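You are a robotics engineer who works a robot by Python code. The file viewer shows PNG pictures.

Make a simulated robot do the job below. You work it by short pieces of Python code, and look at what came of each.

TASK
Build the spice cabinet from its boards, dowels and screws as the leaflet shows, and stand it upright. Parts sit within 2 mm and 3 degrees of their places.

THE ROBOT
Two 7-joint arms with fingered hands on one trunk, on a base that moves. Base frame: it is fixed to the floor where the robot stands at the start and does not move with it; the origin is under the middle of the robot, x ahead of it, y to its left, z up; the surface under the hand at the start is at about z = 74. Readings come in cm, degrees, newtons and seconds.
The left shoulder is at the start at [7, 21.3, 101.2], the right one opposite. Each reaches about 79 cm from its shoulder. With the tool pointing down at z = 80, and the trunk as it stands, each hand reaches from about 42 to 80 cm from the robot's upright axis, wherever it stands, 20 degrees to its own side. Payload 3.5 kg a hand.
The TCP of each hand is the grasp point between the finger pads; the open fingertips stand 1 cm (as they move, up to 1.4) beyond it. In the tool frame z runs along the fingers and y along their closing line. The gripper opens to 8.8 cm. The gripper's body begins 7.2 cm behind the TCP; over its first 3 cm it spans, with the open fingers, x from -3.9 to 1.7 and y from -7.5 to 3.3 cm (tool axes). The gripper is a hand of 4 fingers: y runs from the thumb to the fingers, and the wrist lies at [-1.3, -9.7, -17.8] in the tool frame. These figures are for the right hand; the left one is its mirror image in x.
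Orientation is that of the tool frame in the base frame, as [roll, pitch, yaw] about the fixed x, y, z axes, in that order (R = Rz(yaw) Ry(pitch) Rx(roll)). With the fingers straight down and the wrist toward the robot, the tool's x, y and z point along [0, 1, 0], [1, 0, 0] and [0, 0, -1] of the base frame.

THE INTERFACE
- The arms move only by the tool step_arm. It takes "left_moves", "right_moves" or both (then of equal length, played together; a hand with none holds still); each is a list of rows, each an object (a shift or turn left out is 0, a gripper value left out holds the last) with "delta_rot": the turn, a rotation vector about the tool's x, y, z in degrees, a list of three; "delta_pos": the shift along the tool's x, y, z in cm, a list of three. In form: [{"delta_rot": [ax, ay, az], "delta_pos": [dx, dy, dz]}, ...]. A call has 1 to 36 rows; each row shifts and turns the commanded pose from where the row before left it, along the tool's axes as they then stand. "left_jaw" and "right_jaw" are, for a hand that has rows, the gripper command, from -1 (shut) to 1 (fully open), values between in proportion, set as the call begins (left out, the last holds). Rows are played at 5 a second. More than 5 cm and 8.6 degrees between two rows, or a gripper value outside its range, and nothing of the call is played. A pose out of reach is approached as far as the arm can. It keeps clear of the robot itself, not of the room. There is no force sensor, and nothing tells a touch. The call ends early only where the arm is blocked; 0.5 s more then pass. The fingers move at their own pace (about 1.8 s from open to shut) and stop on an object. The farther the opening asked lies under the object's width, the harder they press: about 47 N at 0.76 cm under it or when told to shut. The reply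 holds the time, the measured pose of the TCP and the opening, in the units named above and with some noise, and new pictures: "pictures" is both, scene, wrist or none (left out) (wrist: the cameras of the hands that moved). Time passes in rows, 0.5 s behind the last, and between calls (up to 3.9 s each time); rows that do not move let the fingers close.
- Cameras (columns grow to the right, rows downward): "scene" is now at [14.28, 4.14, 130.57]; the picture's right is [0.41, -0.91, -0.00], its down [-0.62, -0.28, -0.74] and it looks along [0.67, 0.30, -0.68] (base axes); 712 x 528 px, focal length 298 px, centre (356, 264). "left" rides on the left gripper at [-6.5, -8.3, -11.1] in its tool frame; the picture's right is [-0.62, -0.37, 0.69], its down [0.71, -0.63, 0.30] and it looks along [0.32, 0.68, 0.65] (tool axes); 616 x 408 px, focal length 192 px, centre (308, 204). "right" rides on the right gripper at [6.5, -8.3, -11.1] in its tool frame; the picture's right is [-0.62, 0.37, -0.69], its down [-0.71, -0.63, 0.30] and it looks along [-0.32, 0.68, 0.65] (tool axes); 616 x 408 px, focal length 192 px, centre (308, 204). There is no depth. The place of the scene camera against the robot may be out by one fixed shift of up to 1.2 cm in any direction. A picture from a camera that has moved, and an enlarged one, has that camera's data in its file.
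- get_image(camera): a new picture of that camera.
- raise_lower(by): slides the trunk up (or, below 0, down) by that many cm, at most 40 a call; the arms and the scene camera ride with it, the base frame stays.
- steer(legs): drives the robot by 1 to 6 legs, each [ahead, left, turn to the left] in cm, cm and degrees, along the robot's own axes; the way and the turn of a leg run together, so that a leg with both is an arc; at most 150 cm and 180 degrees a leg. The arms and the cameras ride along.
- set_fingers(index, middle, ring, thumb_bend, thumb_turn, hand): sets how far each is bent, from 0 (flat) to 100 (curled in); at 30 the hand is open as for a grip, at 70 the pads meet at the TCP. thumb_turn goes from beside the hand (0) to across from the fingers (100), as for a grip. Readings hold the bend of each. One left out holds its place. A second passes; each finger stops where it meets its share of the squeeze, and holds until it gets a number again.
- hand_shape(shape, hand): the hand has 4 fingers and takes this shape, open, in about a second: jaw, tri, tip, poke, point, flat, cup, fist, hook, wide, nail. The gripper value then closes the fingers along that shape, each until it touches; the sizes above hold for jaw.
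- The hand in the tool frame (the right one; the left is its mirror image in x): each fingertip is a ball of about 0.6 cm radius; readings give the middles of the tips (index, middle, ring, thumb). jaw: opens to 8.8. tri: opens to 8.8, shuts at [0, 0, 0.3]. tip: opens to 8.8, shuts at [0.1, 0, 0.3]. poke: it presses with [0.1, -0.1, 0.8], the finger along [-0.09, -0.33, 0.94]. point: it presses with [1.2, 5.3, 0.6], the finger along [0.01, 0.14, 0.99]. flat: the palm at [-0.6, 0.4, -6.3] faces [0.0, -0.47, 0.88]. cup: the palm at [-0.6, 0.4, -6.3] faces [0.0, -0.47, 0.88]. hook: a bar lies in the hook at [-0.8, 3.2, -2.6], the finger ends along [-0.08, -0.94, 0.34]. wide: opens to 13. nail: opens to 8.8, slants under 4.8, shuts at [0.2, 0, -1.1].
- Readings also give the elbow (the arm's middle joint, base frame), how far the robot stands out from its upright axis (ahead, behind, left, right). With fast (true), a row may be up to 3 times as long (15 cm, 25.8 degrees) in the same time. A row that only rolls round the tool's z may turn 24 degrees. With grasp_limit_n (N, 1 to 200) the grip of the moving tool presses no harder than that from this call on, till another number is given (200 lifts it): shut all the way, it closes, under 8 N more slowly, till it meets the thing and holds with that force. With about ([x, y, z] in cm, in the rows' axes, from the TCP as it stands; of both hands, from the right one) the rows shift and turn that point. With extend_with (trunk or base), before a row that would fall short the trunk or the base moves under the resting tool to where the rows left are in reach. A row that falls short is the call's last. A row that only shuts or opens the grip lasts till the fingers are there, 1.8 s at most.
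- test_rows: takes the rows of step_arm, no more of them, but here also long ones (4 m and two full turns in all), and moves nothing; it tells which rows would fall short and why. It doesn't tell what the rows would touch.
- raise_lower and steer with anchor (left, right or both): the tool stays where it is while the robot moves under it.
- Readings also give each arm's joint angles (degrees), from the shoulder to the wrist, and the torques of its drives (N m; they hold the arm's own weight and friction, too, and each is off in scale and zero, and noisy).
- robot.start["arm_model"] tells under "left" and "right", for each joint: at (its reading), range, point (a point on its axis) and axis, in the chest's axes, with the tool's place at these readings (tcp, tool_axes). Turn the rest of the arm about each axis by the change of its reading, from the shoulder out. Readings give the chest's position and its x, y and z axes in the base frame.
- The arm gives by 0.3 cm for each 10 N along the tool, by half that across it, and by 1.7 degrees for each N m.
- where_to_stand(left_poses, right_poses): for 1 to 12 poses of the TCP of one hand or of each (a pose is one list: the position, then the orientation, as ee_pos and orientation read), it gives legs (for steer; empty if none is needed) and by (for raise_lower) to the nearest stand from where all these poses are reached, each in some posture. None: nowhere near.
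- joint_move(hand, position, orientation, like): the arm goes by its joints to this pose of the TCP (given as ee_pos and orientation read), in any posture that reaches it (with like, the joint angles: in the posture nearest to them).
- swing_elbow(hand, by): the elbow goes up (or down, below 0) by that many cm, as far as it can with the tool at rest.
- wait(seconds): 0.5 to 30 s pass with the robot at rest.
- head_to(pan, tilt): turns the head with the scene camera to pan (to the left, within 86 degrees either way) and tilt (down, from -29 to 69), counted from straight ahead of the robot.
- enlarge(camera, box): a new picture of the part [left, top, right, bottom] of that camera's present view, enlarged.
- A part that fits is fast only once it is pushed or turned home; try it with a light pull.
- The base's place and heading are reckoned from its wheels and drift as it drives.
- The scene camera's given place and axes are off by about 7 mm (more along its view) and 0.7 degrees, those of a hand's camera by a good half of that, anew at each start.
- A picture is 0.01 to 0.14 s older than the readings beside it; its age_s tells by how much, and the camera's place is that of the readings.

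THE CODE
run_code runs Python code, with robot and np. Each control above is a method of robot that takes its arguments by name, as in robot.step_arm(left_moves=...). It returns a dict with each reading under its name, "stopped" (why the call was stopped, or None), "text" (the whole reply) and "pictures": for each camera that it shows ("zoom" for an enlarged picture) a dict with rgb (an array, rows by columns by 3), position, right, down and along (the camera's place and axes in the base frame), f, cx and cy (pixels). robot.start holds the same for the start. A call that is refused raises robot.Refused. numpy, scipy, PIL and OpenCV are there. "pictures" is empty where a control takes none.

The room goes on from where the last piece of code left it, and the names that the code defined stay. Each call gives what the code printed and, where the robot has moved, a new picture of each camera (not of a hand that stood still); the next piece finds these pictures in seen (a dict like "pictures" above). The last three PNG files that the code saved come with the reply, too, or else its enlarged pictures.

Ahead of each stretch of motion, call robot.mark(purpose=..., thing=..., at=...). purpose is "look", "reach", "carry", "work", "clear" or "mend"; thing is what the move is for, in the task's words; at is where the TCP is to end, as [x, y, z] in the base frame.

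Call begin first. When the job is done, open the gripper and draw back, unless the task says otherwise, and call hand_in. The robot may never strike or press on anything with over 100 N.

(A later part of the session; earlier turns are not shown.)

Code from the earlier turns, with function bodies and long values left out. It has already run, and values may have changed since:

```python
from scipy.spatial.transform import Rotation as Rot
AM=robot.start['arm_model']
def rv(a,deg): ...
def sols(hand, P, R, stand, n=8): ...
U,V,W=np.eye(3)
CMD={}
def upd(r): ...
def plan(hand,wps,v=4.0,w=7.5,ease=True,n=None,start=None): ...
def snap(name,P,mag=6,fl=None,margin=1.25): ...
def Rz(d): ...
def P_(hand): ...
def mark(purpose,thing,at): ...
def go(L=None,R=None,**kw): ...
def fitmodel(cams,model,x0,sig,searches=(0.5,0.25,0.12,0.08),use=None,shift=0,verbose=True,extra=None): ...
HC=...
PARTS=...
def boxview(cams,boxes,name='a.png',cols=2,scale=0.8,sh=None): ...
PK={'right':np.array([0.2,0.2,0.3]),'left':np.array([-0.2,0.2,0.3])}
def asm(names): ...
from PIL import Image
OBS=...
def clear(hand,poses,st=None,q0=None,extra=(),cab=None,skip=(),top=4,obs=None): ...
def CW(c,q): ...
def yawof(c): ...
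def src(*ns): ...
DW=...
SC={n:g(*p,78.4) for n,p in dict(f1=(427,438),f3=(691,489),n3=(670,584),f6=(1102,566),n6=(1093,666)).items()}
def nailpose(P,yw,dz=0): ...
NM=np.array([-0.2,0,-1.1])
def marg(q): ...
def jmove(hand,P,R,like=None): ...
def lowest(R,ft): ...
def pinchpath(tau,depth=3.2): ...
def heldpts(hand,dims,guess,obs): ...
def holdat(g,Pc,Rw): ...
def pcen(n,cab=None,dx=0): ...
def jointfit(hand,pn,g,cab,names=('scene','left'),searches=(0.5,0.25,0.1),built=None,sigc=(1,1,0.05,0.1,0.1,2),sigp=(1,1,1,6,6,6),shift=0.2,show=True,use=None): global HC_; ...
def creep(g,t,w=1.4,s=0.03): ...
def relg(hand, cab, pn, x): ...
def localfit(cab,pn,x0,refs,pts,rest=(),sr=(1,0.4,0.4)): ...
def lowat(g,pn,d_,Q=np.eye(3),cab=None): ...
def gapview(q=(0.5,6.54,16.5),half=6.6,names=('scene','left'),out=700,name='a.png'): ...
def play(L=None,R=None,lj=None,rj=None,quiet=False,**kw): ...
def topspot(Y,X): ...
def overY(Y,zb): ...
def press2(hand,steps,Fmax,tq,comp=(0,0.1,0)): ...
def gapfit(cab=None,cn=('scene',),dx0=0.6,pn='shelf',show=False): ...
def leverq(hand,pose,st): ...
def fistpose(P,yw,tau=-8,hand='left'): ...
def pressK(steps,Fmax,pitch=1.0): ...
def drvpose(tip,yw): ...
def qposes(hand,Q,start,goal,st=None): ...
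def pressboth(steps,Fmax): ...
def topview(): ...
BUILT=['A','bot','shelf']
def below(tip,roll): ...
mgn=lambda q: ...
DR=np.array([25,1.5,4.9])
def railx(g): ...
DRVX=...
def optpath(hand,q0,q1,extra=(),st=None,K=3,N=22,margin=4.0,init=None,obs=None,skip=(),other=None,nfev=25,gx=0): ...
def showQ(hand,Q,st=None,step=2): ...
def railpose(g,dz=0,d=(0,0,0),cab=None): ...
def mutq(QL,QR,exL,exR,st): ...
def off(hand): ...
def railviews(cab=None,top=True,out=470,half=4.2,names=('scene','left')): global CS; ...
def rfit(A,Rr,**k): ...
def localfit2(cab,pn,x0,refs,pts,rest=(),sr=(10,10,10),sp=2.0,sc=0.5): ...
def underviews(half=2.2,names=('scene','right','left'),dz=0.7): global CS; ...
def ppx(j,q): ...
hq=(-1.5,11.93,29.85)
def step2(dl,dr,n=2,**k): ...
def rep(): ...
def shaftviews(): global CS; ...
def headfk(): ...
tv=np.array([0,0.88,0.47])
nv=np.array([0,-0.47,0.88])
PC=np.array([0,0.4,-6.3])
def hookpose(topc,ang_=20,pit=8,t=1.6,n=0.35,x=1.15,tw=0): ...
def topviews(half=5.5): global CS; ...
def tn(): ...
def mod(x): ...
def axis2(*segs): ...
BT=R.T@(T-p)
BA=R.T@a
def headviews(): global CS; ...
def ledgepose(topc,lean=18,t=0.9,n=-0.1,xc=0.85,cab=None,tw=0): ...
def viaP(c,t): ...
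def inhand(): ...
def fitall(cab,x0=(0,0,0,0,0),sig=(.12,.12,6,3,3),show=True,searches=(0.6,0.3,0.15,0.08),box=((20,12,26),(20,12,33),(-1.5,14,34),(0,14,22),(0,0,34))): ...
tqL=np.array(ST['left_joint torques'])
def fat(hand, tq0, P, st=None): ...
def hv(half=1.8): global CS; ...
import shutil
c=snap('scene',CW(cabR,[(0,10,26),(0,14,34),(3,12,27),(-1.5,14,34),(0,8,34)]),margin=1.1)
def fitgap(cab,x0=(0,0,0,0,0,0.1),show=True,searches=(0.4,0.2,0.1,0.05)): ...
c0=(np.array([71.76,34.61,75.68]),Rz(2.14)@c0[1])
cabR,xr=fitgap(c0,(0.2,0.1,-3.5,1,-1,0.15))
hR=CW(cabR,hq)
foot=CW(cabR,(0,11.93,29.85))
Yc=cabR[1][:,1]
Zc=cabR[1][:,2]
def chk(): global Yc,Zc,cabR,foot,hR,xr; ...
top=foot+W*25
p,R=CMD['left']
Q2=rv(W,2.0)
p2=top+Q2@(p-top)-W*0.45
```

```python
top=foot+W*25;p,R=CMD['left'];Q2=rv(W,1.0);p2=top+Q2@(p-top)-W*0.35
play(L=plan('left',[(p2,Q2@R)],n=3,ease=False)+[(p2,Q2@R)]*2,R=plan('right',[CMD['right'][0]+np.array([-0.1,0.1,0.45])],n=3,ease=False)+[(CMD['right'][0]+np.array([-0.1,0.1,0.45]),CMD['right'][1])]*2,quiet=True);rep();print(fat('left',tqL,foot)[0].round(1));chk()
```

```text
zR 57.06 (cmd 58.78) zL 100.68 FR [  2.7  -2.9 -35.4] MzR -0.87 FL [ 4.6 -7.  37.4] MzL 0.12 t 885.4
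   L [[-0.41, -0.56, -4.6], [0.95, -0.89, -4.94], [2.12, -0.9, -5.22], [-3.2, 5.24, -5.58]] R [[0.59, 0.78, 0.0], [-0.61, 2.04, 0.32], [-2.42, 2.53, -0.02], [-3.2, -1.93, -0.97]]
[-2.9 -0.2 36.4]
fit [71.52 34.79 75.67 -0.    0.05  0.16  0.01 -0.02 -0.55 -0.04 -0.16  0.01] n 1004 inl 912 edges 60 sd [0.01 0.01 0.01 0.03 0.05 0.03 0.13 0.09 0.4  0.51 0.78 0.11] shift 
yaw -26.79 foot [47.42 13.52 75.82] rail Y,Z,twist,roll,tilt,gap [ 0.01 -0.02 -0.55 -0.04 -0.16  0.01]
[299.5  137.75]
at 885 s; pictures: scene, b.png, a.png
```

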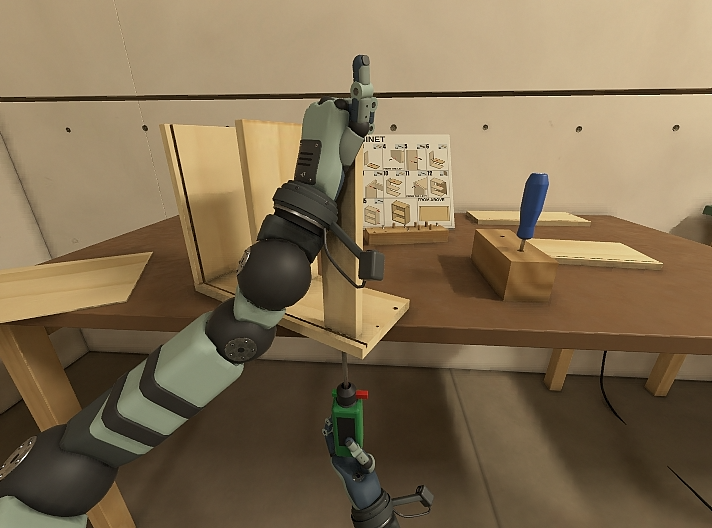

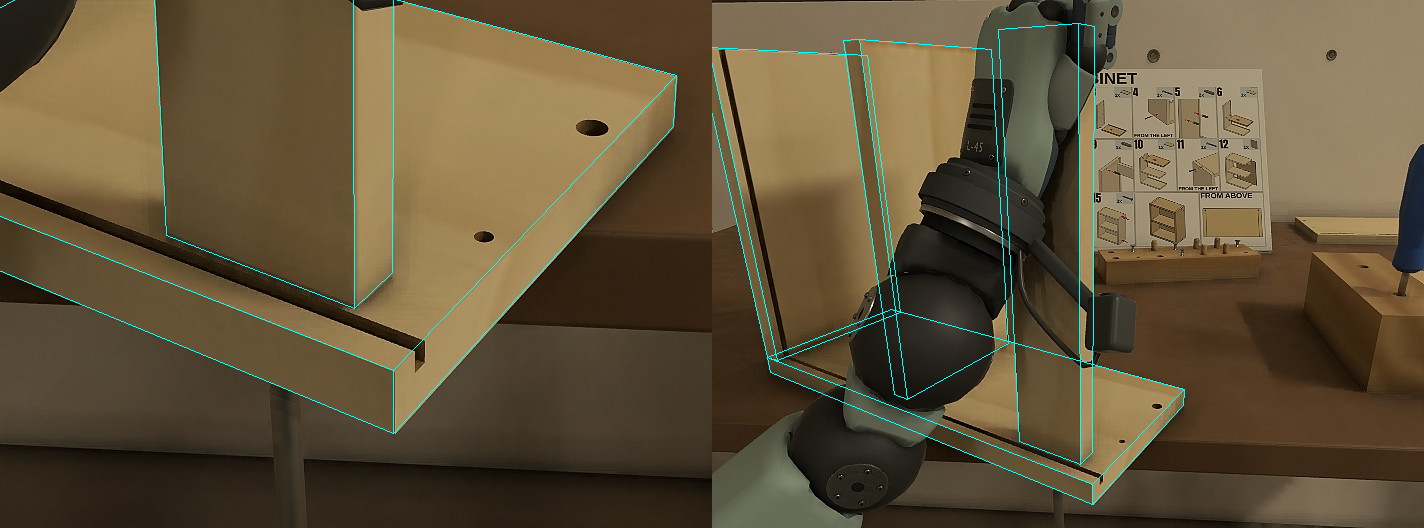

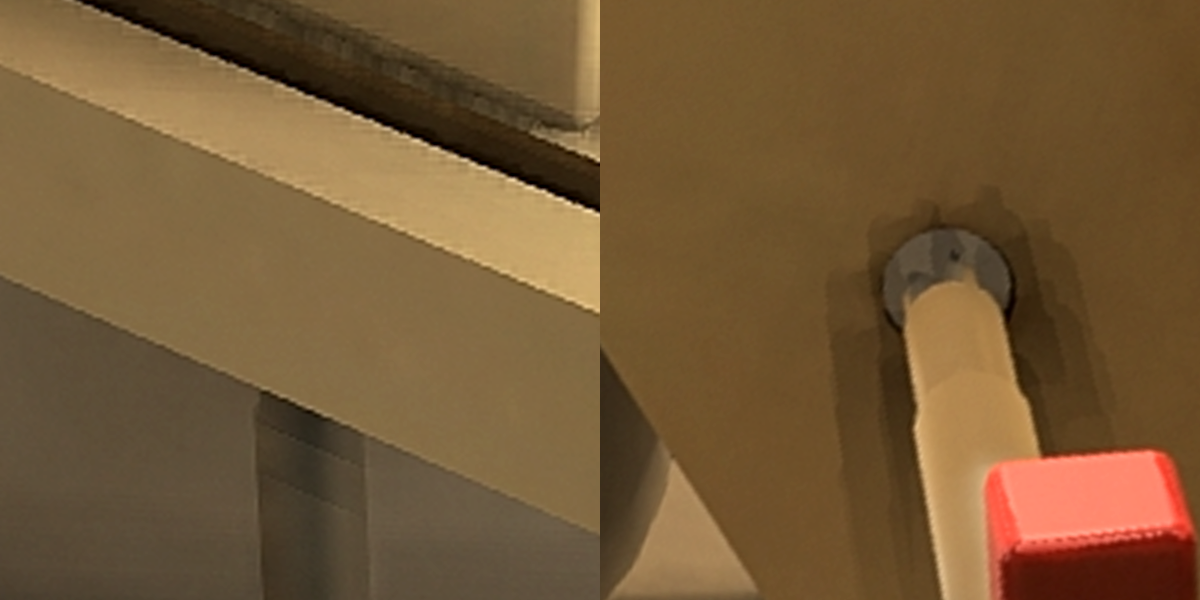

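```python
mark('clear','screw in the rail',CMD['right'][0]-W*4)
pl,Rl=CMD['left'];pr,Rr=CMD['right']
L=[(pl+W*z,Rl) for z in (0.35,0.7,1.05,1.35,1.55,1.6,1.6)]
Rr_=[(pr-W*z,Rr) for z in (0.6,1.2,1.8,2.4,3.2,4.2,4.8)]
play(L=L,R=Rr_,quiet=True);rep();print(fat('left',tqL,foot)[0].round(1));chk()
```

```text
zR 53.64 (cmd 53.98) zL 100.84 FR [ 0.6 -0.1  0.3] MzR 0.12 FL [ 4.9 -4.1  2.8] MzL 0.53 t 887.2
   L [[-0.39, -0.64, -4.55], [0.89, -0.81, -4.89], [2.12, -0.9, -5.22], [-3.2, 5.24, -5.58]] R [[0.57, 1.02, 0.06], [-0.7, 2.03, 0.34], [-2.42, 2.53, -0.02], [-3.09, -2.0, -0.64]]
[-1.4  0.8 -2.8]
fit [71.54 34.93 75.69 -0.15 -0.07  1.31  0.01 -0.03 -0.89  0.36 -0.61 -0.01] n 1036 inl 948 edges 60 sd [0.01 0.01 0.01 0.03 0.05 0.03 0.13 0.09 0.4  0.47 0.78 0.11] shift 
yaw -25.48 foot [47.93 13.12 75.87] rail Y,Z,twist,roll,tilt,gap [ 0.01 -0.03 -0.89  0.36 -0.61 -0.01]
[299.5  136.77]
at 887 s; pictures: scene, right, left, b.png, a.png
```

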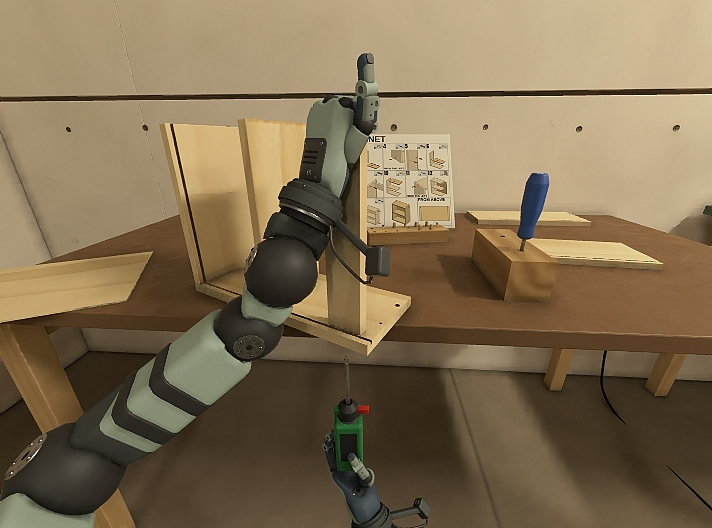

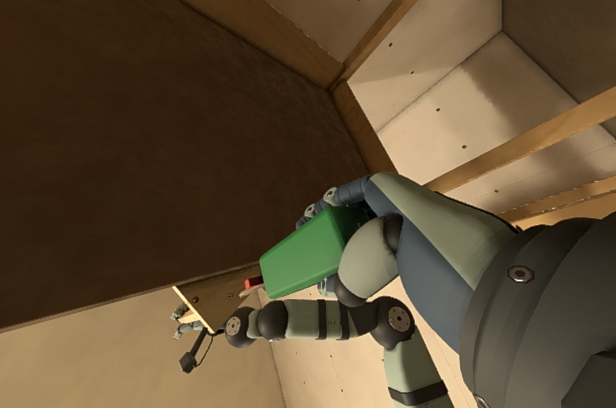

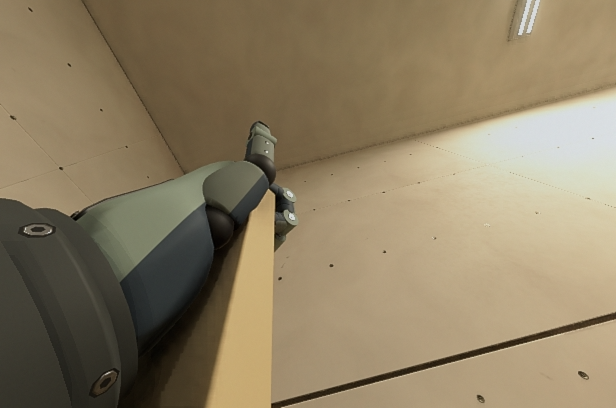

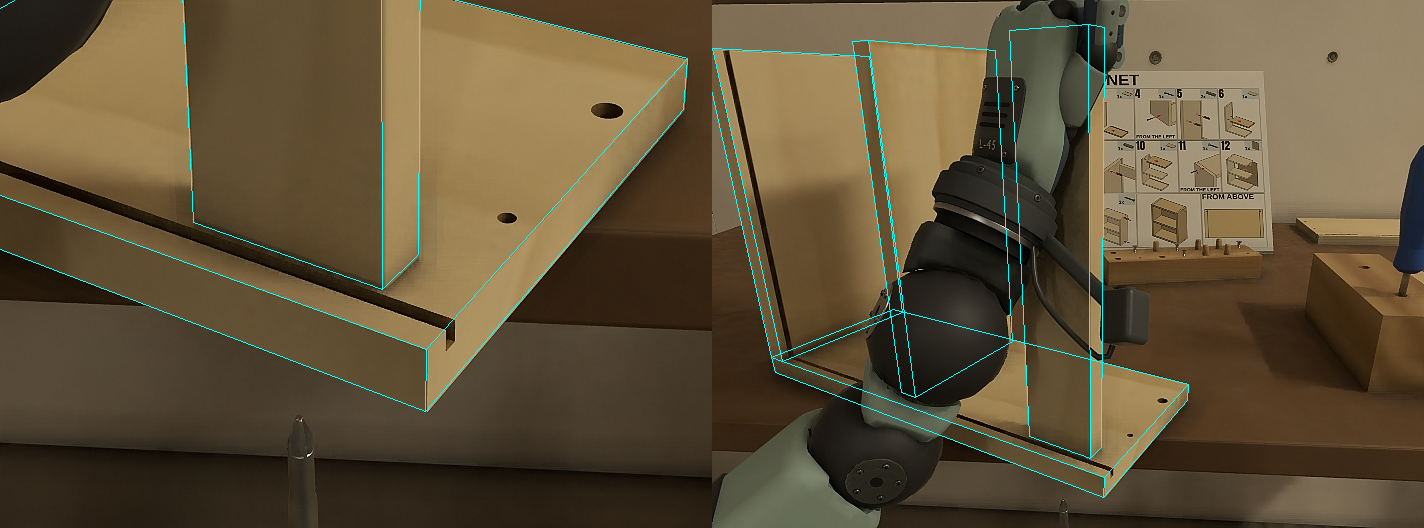

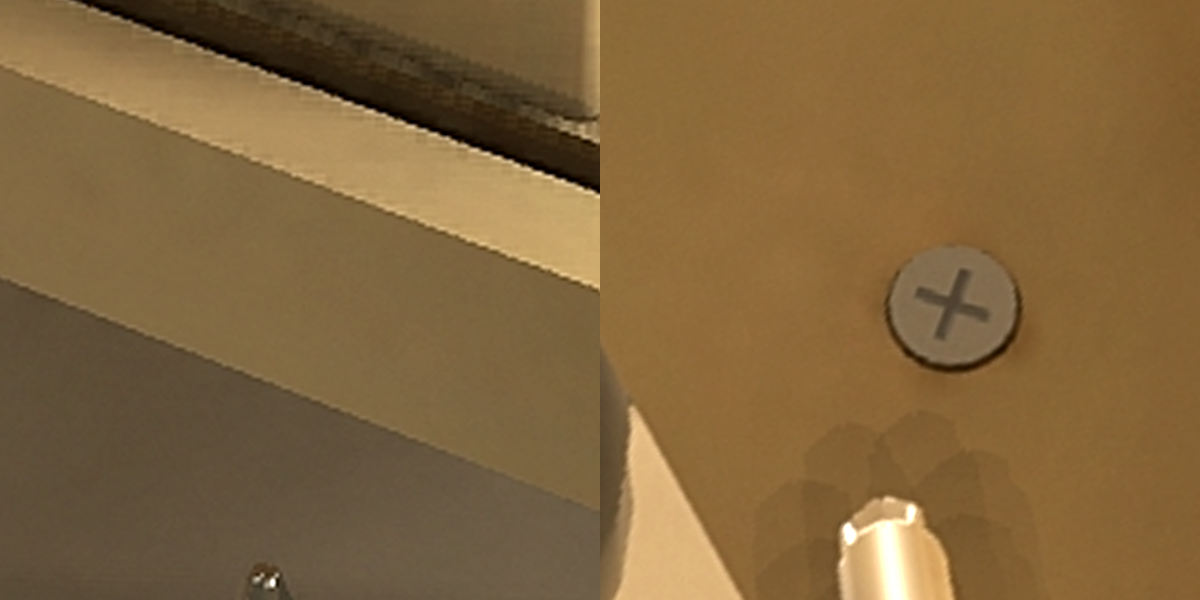

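```python
BUILT.append('rail')
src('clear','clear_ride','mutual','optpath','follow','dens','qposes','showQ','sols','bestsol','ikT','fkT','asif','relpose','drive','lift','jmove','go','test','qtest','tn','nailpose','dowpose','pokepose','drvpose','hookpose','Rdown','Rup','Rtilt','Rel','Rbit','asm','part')
print(OBS.keys(),DRVX,PARTS,HC)
```

```text
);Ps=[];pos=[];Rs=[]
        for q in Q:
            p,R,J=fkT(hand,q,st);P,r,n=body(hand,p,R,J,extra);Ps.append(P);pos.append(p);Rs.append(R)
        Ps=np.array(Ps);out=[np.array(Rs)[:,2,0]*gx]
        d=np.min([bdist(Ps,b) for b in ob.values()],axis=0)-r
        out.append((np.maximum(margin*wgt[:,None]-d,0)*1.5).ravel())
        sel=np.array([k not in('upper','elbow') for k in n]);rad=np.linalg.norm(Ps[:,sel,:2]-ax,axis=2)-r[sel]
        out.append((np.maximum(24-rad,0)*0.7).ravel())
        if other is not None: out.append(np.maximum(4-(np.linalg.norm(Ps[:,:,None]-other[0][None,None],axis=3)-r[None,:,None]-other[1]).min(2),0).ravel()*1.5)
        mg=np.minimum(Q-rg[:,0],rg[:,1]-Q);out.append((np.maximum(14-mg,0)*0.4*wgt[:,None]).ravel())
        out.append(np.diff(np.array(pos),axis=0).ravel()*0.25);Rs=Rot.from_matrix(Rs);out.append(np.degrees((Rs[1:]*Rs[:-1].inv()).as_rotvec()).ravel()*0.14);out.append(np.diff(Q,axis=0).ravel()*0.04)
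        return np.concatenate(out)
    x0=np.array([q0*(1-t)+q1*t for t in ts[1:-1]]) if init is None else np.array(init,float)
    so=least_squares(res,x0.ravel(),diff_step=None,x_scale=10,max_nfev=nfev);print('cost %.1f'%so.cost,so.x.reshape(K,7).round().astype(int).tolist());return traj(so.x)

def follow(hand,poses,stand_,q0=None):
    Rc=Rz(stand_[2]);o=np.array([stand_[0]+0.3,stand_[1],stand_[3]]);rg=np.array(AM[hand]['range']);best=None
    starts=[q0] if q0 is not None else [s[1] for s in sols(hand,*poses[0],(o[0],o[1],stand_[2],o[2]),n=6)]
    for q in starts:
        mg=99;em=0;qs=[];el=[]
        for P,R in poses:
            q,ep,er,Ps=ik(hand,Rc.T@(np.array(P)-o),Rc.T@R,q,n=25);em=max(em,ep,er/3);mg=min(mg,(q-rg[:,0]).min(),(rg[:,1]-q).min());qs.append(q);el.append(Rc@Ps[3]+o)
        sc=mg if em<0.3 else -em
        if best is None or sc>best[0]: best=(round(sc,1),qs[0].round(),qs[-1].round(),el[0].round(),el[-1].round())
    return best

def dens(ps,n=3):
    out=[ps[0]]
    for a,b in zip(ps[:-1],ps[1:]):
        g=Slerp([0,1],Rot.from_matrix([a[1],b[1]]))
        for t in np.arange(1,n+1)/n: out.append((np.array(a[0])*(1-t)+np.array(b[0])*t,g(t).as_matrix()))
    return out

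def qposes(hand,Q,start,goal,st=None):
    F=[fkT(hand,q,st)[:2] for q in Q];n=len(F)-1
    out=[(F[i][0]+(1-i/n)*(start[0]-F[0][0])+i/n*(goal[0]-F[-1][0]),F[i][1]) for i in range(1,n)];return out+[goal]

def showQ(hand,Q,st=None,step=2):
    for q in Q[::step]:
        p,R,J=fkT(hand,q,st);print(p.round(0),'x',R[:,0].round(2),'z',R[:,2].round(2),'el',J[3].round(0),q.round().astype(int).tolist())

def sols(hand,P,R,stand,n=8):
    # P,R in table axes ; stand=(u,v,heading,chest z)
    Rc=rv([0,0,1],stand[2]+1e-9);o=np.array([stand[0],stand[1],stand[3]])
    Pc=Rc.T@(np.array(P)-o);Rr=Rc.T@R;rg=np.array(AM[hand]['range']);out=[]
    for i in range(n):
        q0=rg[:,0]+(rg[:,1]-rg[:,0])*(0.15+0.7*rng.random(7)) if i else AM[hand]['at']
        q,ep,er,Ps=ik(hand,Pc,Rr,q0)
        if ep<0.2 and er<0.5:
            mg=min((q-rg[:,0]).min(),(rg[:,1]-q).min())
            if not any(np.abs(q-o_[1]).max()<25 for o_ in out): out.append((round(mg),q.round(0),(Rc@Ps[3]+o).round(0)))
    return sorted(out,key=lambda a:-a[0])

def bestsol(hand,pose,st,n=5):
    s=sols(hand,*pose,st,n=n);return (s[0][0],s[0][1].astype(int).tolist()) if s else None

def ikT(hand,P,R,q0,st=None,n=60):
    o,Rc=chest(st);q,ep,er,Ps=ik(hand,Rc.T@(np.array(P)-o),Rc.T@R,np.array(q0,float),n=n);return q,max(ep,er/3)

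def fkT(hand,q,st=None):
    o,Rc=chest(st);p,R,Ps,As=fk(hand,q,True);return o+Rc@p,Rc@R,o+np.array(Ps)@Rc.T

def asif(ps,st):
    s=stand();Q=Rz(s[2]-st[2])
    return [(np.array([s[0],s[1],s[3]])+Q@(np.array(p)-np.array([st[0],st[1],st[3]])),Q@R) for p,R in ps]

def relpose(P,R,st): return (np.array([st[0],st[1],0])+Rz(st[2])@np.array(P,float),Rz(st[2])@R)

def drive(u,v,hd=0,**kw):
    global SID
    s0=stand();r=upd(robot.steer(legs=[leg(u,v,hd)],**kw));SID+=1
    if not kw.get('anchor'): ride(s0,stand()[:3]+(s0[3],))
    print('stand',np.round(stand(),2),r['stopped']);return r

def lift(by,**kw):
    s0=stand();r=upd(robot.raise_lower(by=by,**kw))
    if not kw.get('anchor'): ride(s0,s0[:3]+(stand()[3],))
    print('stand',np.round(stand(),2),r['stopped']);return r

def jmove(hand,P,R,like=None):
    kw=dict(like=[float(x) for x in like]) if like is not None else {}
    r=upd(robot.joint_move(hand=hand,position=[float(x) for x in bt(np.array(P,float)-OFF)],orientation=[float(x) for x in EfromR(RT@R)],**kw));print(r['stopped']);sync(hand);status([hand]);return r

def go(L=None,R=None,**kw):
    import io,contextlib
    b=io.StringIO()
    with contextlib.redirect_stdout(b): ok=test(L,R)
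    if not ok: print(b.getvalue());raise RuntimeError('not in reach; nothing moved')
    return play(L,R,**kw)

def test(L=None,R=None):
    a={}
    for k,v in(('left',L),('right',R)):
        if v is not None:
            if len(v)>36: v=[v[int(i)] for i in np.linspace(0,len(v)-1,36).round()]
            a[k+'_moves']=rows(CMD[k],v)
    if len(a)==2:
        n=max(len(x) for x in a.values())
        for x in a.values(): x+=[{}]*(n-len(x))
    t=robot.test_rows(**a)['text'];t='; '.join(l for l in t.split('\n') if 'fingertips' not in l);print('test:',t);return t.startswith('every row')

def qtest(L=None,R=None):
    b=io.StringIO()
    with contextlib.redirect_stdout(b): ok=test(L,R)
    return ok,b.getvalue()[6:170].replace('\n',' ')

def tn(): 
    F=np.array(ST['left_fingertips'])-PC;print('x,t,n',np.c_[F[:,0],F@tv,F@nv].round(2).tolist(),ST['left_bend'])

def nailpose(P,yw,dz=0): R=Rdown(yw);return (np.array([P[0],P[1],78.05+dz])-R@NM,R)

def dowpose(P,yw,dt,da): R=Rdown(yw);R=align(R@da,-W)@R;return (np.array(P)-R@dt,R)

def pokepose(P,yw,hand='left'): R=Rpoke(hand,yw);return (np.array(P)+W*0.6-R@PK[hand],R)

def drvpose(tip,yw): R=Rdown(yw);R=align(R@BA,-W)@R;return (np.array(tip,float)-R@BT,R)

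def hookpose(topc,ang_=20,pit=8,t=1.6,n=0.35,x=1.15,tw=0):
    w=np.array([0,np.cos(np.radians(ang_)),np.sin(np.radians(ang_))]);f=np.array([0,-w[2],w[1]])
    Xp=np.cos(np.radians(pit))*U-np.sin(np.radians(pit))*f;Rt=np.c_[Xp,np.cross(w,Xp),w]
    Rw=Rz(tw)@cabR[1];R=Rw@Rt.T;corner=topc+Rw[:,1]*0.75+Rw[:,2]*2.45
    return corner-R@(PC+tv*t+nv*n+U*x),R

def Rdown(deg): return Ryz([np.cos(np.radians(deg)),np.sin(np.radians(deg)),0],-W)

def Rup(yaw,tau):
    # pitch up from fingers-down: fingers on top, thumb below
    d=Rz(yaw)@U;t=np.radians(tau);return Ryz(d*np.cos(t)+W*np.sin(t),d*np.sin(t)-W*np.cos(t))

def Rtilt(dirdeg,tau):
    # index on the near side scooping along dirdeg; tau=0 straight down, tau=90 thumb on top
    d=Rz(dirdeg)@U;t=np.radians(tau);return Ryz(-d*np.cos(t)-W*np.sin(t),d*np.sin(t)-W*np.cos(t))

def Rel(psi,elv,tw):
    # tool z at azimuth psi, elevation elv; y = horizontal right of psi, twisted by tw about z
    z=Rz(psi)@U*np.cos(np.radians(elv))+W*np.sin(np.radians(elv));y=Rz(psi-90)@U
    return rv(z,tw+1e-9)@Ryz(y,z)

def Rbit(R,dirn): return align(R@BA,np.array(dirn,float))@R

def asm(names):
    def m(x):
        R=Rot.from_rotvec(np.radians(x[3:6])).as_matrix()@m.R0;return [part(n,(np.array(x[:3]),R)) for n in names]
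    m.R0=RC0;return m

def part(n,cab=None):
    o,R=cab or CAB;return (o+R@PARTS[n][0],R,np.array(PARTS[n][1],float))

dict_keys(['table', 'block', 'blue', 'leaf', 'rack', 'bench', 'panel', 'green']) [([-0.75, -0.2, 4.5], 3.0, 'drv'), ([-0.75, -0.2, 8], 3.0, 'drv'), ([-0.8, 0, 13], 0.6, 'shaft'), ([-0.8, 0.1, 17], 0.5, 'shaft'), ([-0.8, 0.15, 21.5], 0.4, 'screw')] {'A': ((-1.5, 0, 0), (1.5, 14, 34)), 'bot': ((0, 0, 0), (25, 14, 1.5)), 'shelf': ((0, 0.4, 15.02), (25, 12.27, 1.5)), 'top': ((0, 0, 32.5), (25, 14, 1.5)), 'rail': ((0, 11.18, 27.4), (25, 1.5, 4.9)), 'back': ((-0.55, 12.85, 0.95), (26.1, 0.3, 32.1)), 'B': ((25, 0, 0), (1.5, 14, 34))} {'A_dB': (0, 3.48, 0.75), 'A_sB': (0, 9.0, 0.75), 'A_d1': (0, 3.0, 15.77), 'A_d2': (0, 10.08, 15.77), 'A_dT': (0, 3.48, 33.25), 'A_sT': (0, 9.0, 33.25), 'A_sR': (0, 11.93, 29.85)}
at 887 s; pictures: none, as the robot has not moved
```

```python
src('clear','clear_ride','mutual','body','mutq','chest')
import inspect
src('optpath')
for k,b in OBS.items(): print(k,b[0].round(1),np.round(b[2],1),round(np.degrees(np.arctan2(b[1][1,0],b[1][0,0]))))
```

```text
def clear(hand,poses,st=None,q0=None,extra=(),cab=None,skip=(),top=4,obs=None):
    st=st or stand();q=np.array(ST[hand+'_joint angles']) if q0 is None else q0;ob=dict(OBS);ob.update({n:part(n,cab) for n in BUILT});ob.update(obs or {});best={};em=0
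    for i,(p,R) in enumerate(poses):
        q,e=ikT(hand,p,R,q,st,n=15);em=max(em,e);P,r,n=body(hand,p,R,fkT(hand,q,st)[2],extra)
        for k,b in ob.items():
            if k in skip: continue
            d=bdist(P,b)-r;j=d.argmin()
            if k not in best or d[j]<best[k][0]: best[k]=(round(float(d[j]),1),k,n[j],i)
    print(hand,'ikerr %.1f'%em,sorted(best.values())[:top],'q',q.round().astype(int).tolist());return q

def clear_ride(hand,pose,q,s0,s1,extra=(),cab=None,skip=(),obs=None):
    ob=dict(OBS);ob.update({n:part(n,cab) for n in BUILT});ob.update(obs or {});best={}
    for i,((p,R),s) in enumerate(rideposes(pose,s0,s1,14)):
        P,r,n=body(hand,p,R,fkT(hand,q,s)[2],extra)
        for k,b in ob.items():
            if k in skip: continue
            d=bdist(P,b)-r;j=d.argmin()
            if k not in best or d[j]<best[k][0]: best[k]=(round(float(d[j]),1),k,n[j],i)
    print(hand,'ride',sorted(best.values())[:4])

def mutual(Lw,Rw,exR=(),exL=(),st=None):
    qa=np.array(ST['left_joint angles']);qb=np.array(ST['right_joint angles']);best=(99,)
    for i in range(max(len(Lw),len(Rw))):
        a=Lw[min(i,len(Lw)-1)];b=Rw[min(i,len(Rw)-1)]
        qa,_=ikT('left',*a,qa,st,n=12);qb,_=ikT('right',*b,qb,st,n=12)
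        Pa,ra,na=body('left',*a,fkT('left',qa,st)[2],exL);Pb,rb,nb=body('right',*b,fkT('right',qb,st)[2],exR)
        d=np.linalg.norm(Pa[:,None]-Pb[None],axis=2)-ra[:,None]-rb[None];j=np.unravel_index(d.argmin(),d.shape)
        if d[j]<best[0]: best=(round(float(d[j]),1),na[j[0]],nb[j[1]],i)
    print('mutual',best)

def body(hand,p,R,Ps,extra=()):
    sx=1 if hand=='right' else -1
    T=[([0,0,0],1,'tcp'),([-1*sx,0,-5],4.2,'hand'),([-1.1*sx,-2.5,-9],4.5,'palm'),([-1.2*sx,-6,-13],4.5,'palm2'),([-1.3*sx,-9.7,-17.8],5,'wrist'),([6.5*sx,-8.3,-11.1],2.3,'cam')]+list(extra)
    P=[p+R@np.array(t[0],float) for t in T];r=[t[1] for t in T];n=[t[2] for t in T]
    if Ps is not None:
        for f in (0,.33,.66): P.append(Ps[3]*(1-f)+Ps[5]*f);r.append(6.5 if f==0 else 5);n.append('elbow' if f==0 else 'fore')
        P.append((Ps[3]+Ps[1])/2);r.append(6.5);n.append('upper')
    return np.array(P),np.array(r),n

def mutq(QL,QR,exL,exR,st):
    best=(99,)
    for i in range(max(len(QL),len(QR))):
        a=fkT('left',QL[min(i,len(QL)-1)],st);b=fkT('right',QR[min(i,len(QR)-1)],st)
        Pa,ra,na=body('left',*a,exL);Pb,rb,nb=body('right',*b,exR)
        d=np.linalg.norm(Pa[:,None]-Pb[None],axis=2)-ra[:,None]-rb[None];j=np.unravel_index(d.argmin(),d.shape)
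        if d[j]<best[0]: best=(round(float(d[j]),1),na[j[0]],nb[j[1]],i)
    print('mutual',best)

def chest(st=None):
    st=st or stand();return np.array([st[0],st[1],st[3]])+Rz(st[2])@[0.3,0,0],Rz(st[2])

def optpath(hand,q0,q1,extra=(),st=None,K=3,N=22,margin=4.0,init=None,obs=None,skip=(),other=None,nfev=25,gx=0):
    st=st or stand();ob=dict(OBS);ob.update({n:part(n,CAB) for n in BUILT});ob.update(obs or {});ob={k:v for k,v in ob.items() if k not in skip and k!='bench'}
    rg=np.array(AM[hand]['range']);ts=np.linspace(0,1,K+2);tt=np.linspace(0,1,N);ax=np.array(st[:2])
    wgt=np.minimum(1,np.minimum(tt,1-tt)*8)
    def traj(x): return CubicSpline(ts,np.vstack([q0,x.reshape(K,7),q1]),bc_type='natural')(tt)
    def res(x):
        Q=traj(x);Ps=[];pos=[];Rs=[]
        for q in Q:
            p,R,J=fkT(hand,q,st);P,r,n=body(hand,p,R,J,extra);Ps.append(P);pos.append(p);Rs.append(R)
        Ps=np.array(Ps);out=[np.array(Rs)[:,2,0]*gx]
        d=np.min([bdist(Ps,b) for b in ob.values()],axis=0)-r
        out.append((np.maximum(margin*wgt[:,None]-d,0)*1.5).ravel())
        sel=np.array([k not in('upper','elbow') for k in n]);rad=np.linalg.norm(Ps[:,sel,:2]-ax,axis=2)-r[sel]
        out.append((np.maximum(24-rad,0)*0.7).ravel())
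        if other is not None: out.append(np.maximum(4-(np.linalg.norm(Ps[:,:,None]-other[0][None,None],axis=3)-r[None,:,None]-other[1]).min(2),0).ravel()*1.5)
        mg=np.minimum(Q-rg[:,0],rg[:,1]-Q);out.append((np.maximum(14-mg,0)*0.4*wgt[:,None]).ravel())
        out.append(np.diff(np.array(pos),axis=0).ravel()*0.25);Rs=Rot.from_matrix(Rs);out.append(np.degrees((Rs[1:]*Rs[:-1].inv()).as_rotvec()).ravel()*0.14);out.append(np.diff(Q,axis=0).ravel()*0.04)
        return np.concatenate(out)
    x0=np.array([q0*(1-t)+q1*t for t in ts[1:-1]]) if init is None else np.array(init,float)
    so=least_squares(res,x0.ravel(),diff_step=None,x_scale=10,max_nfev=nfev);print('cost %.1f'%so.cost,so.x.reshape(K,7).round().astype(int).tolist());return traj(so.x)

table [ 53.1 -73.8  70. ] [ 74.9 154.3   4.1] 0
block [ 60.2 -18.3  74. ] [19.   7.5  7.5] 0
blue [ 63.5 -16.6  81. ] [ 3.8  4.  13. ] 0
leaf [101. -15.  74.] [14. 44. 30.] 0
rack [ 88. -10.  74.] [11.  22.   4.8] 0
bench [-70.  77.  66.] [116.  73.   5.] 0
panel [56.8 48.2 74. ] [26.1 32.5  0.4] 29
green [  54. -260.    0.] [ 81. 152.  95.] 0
at 887 s; pictures: none, as the robot has not moved
```

```python
import types
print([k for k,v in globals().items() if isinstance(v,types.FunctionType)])
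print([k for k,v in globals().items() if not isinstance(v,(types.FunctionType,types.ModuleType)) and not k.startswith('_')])
print(DW,SC,NM,PK,BT,BA,PC,tv,nv)
print(robot.start['text'][:1500])
```

```text
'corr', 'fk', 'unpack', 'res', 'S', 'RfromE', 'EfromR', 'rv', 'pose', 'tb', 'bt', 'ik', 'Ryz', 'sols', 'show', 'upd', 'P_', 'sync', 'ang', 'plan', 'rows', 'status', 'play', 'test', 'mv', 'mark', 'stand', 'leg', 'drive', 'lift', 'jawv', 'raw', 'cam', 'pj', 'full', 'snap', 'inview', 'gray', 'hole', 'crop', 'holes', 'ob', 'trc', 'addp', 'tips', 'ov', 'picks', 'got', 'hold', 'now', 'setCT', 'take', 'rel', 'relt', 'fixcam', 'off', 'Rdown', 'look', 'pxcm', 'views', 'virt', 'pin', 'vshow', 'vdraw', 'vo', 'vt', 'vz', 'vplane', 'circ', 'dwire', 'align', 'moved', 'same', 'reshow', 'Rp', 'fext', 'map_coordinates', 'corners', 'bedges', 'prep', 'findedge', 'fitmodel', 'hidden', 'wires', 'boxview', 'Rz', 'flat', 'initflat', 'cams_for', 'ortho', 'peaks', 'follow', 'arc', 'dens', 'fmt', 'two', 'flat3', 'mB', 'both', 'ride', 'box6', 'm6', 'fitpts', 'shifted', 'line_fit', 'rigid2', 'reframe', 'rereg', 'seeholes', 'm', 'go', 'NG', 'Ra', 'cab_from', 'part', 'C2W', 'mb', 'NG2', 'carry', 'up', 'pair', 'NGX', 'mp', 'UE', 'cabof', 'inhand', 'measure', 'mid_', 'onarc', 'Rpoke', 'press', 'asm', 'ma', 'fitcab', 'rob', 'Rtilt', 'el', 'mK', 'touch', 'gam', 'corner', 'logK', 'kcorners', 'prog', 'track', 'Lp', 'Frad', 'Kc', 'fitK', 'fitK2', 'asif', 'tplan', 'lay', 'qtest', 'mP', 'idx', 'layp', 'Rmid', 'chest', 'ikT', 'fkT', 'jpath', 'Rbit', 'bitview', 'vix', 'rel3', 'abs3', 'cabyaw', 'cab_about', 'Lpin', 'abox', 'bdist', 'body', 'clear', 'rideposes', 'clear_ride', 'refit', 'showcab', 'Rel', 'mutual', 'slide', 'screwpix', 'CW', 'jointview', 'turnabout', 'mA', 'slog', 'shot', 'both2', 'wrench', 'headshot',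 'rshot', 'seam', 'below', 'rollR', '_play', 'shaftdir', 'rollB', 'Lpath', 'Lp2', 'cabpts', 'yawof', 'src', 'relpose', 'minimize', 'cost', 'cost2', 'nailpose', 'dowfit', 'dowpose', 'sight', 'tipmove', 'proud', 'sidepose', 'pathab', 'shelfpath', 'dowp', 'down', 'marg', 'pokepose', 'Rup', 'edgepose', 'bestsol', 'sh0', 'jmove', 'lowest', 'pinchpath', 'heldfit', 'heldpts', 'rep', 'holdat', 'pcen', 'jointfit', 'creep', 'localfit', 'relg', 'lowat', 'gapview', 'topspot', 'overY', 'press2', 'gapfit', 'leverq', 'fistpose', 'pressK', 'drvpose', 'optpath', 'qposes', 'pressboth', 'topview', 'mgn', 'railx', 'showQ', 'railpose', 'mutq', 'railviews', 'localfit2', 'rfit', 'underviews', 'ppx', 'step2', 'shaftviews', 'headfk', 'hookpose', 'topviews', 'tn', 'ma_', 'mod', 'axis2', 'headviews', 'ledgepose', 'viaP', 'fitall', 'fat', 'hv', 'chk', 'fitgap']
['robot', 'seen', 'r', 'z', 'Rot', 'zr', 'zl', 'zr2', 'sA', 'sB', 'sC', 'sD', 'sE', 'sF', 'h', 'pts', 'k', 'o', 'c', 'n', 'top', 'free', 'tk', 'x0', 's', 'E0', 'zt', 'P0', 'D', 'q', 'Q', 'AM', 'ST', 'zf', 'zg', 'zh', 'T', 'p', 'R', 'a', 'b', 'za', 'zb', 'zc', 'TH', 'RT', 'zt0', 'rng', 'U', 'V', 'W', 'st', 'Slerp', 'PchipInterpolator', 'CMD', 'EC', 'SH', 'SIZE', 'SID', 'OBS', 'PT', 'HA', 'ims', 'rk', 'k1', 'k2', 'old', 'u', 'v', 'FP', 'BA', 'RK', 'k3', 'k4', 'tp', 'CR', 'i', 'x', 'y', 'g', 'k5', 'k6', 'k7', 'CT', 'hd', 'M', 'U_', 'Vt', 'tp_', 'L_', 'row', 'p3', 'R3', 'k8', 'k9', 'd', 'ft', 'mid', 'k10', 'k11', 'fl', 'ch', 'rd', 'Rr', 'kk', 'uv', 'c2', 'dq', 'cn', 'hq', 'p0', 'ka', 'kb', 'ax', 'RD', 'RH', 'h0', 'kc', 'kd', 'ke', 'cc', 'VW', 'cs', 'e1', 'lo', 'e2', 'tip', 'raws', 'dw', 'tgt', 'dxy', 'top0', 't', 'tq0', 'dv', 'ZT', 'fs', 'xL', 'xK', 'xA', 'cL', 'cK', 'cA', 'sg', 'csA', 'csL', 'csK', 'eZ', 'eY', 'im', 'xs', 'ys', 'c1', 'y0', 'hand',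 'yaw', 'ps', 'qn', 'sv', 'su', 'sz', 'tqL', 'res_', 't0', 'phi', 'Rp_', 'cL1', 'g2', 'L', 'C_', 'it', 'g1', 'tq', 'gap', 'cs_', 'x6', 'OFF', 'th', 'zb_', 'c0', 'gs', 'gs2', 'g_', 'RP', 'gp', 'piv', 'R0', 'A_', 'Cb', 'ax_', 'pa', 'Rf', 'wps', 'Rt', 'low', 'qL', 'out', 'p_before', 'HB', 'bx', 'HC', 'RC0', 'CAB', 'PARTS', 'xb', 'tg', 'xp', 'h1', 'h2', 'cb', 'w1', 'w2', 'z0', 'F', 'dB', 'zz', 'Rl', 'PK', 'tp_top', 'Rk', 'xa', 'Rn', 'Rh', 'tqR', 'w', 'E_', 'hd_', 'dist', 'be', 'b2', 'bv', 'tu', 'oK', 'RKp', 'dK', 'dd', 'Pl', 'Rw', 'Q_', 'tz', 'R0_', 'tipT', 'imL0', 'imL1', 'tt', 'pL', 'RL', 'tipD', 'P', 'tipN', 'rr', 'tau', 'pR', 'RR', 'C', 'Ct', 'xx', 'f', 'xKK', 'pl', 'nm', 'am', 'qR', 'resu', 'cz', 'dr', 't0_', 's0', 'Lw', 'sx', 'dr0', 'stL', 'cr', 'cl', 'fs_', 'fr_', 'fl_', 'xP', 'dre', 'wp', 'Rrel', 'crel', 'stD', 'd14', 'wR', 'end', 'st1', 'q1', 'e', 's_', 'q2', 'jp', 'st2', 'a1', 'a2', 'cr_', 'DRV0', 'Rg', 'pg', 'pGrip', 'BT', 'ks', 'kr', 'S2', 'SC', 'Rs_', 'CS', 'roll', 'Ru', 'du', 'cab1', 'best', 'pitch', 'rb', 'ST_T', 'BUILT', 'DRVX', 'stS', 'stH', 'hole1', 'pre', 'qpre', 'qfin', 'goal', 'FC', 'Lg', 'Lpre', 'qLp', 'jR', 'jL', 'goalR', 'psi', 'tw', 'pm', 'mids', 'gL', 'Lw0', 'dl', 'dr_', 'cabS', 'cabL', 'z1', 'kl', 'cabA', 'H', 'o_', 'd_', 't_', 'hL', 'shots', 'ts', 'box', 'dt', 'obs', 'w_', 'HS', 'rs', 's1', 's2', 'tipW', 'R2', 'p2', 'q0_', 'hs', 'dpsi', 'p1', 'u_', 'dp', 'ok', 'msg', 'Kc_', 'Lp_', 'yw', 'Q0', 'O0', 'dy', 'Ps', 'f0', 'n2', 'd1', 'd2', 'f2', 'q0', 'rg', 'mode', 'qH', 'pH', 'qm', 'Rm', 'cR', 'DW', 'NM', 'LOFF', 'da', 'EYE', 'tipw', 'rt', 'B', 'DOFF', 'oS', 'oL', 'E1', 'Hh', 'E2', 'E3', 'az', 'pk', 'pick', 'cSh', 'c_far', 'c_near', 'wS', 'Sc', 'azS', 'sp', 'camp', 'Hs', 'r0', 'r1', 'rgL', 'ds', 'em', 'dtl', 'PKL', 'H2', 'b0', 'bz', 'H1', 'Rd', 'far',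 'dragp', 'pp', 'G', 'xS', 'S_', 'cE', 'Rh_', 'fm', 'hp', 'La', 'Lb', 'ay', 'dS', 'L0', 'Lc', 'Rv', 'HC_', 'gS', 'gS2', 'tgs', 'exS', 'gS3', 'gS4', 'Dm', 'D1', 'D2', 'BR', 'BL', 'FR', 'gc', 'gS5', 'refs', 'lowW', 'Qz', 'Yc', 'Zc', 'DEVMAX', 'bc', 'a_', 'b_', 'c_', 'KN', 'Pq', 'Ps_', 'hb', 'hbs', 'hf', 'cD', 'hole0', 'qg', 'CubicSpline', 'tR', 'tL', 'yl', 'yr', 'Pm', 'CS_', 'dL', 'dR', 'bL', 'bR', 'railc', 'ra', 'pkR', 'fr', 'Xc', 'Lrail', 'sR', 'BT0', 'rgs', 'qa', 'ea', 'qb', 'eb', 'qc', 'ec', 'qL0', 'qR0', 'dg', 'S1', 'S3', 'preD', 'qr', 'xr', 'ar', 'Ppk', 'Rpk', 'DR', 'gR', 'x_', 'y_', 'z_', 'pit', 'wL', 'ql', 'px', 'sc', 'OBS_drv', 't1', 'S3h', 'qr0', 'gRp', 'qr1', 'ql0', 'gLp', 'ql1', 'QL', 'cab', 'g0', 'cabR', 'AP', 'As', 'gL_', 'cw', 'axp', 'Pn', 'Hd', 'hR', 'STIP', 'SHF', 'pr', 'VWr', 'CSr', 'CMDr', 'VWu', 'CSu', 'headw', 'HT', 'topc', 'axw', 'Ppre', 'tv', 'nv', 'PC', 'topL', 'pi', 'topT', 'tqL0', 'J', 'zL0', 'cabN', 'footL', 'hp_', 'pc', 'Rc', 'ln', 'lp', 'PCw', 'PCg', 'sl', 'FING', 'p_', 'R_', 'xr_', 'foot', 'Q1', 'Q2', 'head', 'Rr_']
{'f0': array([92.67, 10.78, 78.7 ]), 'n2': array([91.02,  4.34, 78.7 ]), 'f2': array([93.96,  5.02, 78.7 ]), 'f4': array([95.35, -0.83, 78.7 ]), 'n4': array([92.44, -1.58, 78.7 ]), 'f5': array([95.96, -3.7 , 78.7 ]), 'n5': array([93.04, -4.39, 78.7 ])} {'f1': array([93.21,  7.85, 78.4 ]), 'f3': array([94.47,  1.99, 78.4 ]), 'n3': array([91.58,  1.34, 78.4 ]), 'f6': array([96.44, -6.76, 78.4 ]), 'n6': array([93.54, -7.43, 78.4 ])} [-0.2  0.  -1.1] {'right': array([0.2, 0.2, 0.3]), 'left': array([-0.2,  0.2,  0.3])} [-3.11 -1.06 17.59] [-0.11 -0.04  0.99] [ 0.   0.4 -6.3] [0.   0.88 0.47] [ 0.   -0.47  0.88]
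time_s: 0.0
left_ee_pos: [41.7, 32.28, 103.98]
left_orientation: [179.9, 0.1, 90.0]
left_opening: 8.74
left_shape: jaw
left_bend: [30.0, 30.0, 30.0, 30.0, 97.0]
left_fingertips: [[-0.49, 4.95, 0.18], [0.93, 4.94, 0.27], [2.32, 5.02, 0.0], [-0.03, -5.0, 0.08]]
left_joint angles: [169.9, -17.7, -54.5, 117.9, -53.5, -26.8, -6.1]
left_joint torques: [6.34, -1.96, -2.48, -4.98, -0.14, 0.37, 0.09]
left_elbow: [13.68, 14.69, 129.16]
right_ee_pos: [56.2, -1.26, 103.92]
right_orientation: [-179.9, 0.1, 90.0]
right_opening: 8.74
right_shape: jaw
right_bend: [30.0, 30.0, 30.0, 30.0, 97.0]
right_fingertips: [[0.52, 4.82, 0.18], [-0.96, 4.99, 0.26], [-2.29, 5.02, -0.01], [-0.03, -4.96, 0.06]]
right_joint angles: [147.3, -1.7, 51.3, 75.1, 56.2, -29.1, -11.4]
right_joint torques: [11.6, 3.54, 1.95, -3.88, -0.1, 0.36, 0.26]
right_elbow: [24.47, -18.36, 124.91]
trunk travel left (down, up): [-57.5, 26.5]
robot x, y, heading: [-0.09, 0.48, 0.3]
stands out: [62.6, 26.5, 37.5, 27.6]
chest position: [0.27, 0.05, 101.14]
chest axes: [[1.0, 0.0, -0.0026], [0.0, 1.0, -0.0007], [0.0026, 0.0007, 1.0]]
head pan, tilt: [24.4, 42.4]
at 887 s; pictures: none, as the robot has not moved
```

```python
CAB=cabR
OBS['top']=(np.array([76.7,-48.1,74.08]),Rz(-6),np.array([14,25,1.5]))
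dT=CW(CAB,HC['A_dT']);print(dT,CW(CAB,HC['A_sT']))
print(AM['left']['range'])
for st in [(25,-35,25,105),(26,-32,25,110),(26,-30,20,110),(26,-38,30,110),(26,-30,30,110)]:
    print(st)
    for nm,ps in [('pick%d'%y,nailpose(DW['n5'],y)) for y in (10,30,45)]+[('ins%d'%y,nailpose(dT,y)) for y in (40,55,70)]:
        s=sols('left',*ps,st,n=6)
        print('  ',nm,[(a[0],a[1].astype(int).tolist()) for a in s[:2]])
```

```text
[54.1   6.41 75.91] [49.11  8.79 75.9 ]
[[-66.0, 170.0], [-23.0, 147.0], [-147.0, 147.0], [2.0, 144.0], [-84.0, 84.0], [-115.0, 115.0], [-172.0, 172.0]]
(25, -35, 25, 105)
   pick10 []
   pick30 []
   pick45 []
   ins40 [(12, [135, 7, 1, 132, 13, 33, 12]), (2, [16, -21, -144, 130, 64, 103, -147])]
   ins55 [(14, [132, 8, 13, 130, 36, 28, 36])]
   ins70 [(17, [129, 6, 19, 127, 48, 18, 55])]
(26, -32, 25, 110)
   pick10 []
   pick30 []
   pick45 []
   ins40 [(14, [106, 42, 45, 130, 60, 48, 7]), (13, [123, 9, 10, 131, 25, 43, 20])]
   ins55 [(15, [119, 7, 20, 129, 47, 35, 47]), (13, [36, 51, 103, 128, -60, 102, -137])]
   ins70 [(18, [118, 3, 23, 126, 55, 24, 65]), (4, [36, 49, 107, 126, -43, 111, -112])]
(26, -30, 20, 110)
   pick10 []
   pick30 []
   pick45 []
   ins40 [(9, [111, 36, 35, 135, 61, 50, 22]), (9, [11, 51, 128, 135, -60, 92, -157])]
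   ins55 [(10, [119, 6, 18, 134, 51, 37, 58]), (10, [44, 58, 89, 134, -60, 103, -124])]
   ins70 [(13, [118, 2, 22, 131, 57, 24, 74]), (1, [48, 54, 89, 131, -52, 114, -105])]
(26, -38, 30, 110)
   pick10 []
   pick30 []
   pick45 []
   ins40 [(23, [124, 8, 1, 121, 8, 35, 4])]
   ins55 [(25, [108, 36, 43, 118, 59, 39, 13]), (24, [122, 8, 11, 120, 30, 31, 28])]
   ins70 [(27, [119, 6, 18, 117, 45, 23, 48]), (11, [29, 43, 123, 117, -47, 104, -133])]
(26, -30, 30, 110)
   pick10 []
   pick30 []
   pick45 []
   ins40 [(15, [119, 9, 23, 129, 38, 41, 23])]
   ins55 [(18, [116, 3, 29, 126, 54, 33, 48]), (12, [37, 44, 104, 126, -49, 103, -131])]
   ins70 [(21, [116, -2, 31, 122, 60, 21, 64])]
at 887 s; pictures: none, as the robot has not moved
```

```python
for st in [(27,-18,10,105),(27,-20,5,105),(27,-22,0,105),(27,-24,0,103),(27,-27,0,103),(27,-30,0,103),(27,-30,5,103)]:
    print(st)
    for nm,ps in [('pick%d'%y,nailpose(DW['n5'],y)) for y in (-20,0,45)]+[('ins%d'%y,nailpose(dT,y)) for y in (40,55,70)]:
        s=sols('left',*ps,st,n=5)
        print('  ',nm,[(a[0],a[1].astype(int).tolist()) for a in s[:2]])
```

```text
(27, -18, 10, 105)
   pick-20 [(12, [105, -11, 5, 51, -9, -18, -13])]
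   pick0 [(11, [106, -12, 19, 54, 16, -13, -8])]
   pick45 [(10, [74, -13, 131, 22, 33, 73, -77])]
   ins40 []
   ins55 []
   ins70 []
(27, -20, 5, 105)
   pick-20 [(31, [106, 8, 30, 61, 12, -13, -39]), (17, [109, -6, -1, 61, -14, -12, -11])]
   pick0 [(34, [99, 11, 55, 60, 40, 4, -39]), (33, [88, 15, 81, 56, 51, 17, -58])]
   pick45 [(17, [81, -6, 112, 20, 62, 56, -44]), (2, [100, -21, 9, 41, 44, -29, 29])]
   ins40 []
   ins55 []
   ins70 []
(27, -22, 0, 105)
   pick-20 [(50, [99, 27, 57, 66, 32, -3, -63]), (22, [112, -1, -9, 68, -20, -8, -10])]
   pick0 [(20, [115, -3, 1, 73, 1, -5, 2])]
   pick45 [(10, [107, -13, 8, 57, 38, -22, 35]), (9, [87, 5, 87, 35, 75, 34, -18])]
   ins40 []
   ins55 []
   ins70 []
(27, -24, 0, 103)
   pick-20 [(46, [110, 23, 34, 70, 17, -11, -48]), (33, [87, 33, 90, 62, 51, 7, -84])]
   pick0 [(29, [88, 31, 88, 66, 55, 20, -60]), (21, [118, -2, -3, 75, -3, -6, 3])]
   pick45 [(23, [105, 0, 36, 52, 60, -7, 11]), (12, [111, -11, 6, 62, 35, -23, 36])]
   ins40 []
   ins55 []
   ins70 []
(27, -27, 0, 103)
   pick-20 [(34, [87, 36, 90, 61, 50, 4, -87]), (25, [113, 2, -16, 67, -29, -9, -10])]
   pick0 [(22, [117, -1, -9, 74, -9, -6, 4])]
   pick45 [(21, [103, 7, 44, 52, 63, 1, 4]), (13, [112, -10, 1, 64, 29, -22, 38])]
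   ins40 []
   ins55 []
   ins70 []
(27, -30, 0, 103)
   pick-20 [(36, [89, 38, 85, 60, 48, -1, -87]), (28, [112, 5, -20, 64, -33, -10, -9])]
   pick0 [(52, [109, 29, 41, 71, 31, -1, -40]), (23, [116, 0, -14, 73, -14, -6, 4])]
   pick45 [(15, [113, -8, -4, 66, 23, -21, 39]), (8, [86, 19, 97, 45, 76, 41, -26])]
   ins40 []
   ins55 []
   ins70 []
(27, -30, 5, 103)
   pick-20 [(24, [108, 1, -16, 56, -31, -14, -8]), (7, [79, -16, -114, 42, -62, 47, 61])]
   pick0 [(46, [103, 23, 51, 62, 36, -2, -46]), (20, [113, -3, -9, 66, -11, -10, 3])]
   pick45 [(11, [109, -12, -1, 57, 26, -25, 35])]
   ins40 []
   ins55 []
   ins70 []
at 887 s; pictures: none, as the robot has not moved
```

```python
p,R=P_('right');tipw=abs_tip=np.array([hR[0]-0.35,hR[1]+0.2,hR[2]-3.0]);print('BT now',R.T@(tipw-p),'BA',R.T@W)
mark('clear','rail',CMD['left'][0]+Yc*8+W*2)
pr,Rr=CMD['right']
Rw=plan('right',[pr+np.array([-7,-8,0])],v=2.5)
Lw=plan('left',[CMD['left'][0]-W*0.3],n=2)
clear('right',Rw,extra=DRVX)
go(L=Lw,R=Rw)
upd(robot.set_fingers(index=10,middle=10,ring=10,hand='left'));tn()
```

```text
BT now [-5.1  -2.34 17.05] BA [-0.14 -0.08  0.99]
right ikerr 0.0 [(-0.4, 'A', 'screw', 0), (0.9, 'table', 'shaft', 0), (2.9, 'rail', 'screw', 2), (12.5, 'shelf', 'screw', 0)] q [23, 32, 103, 107, -60, -30, 45]
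left at [ 51.91   9.34 100.62] dev [-0.43 -0.12 -0.1 ] rot [1.3 1.2 1.3] open 5.04 q [94, 19, 122, 93, -25, 20, -114]
right at [43.27  4.39 53.91] dev [-0.17  0.05 -0.07] rot [0.1 0.  0.1] open 2.25 q [9, 28, 125, 110, -39, -35, 38]
x,t,n [[-0.64, 4.37, 3.85], [0.95, 4.63, 4.21], [2.24, 4.02, 3.82], [-2.99, 4.65, -1.68]] [61.0, 57.0, 61.0, 81.0, 0.0]
at 890 s; pictures: scene, right, left
```

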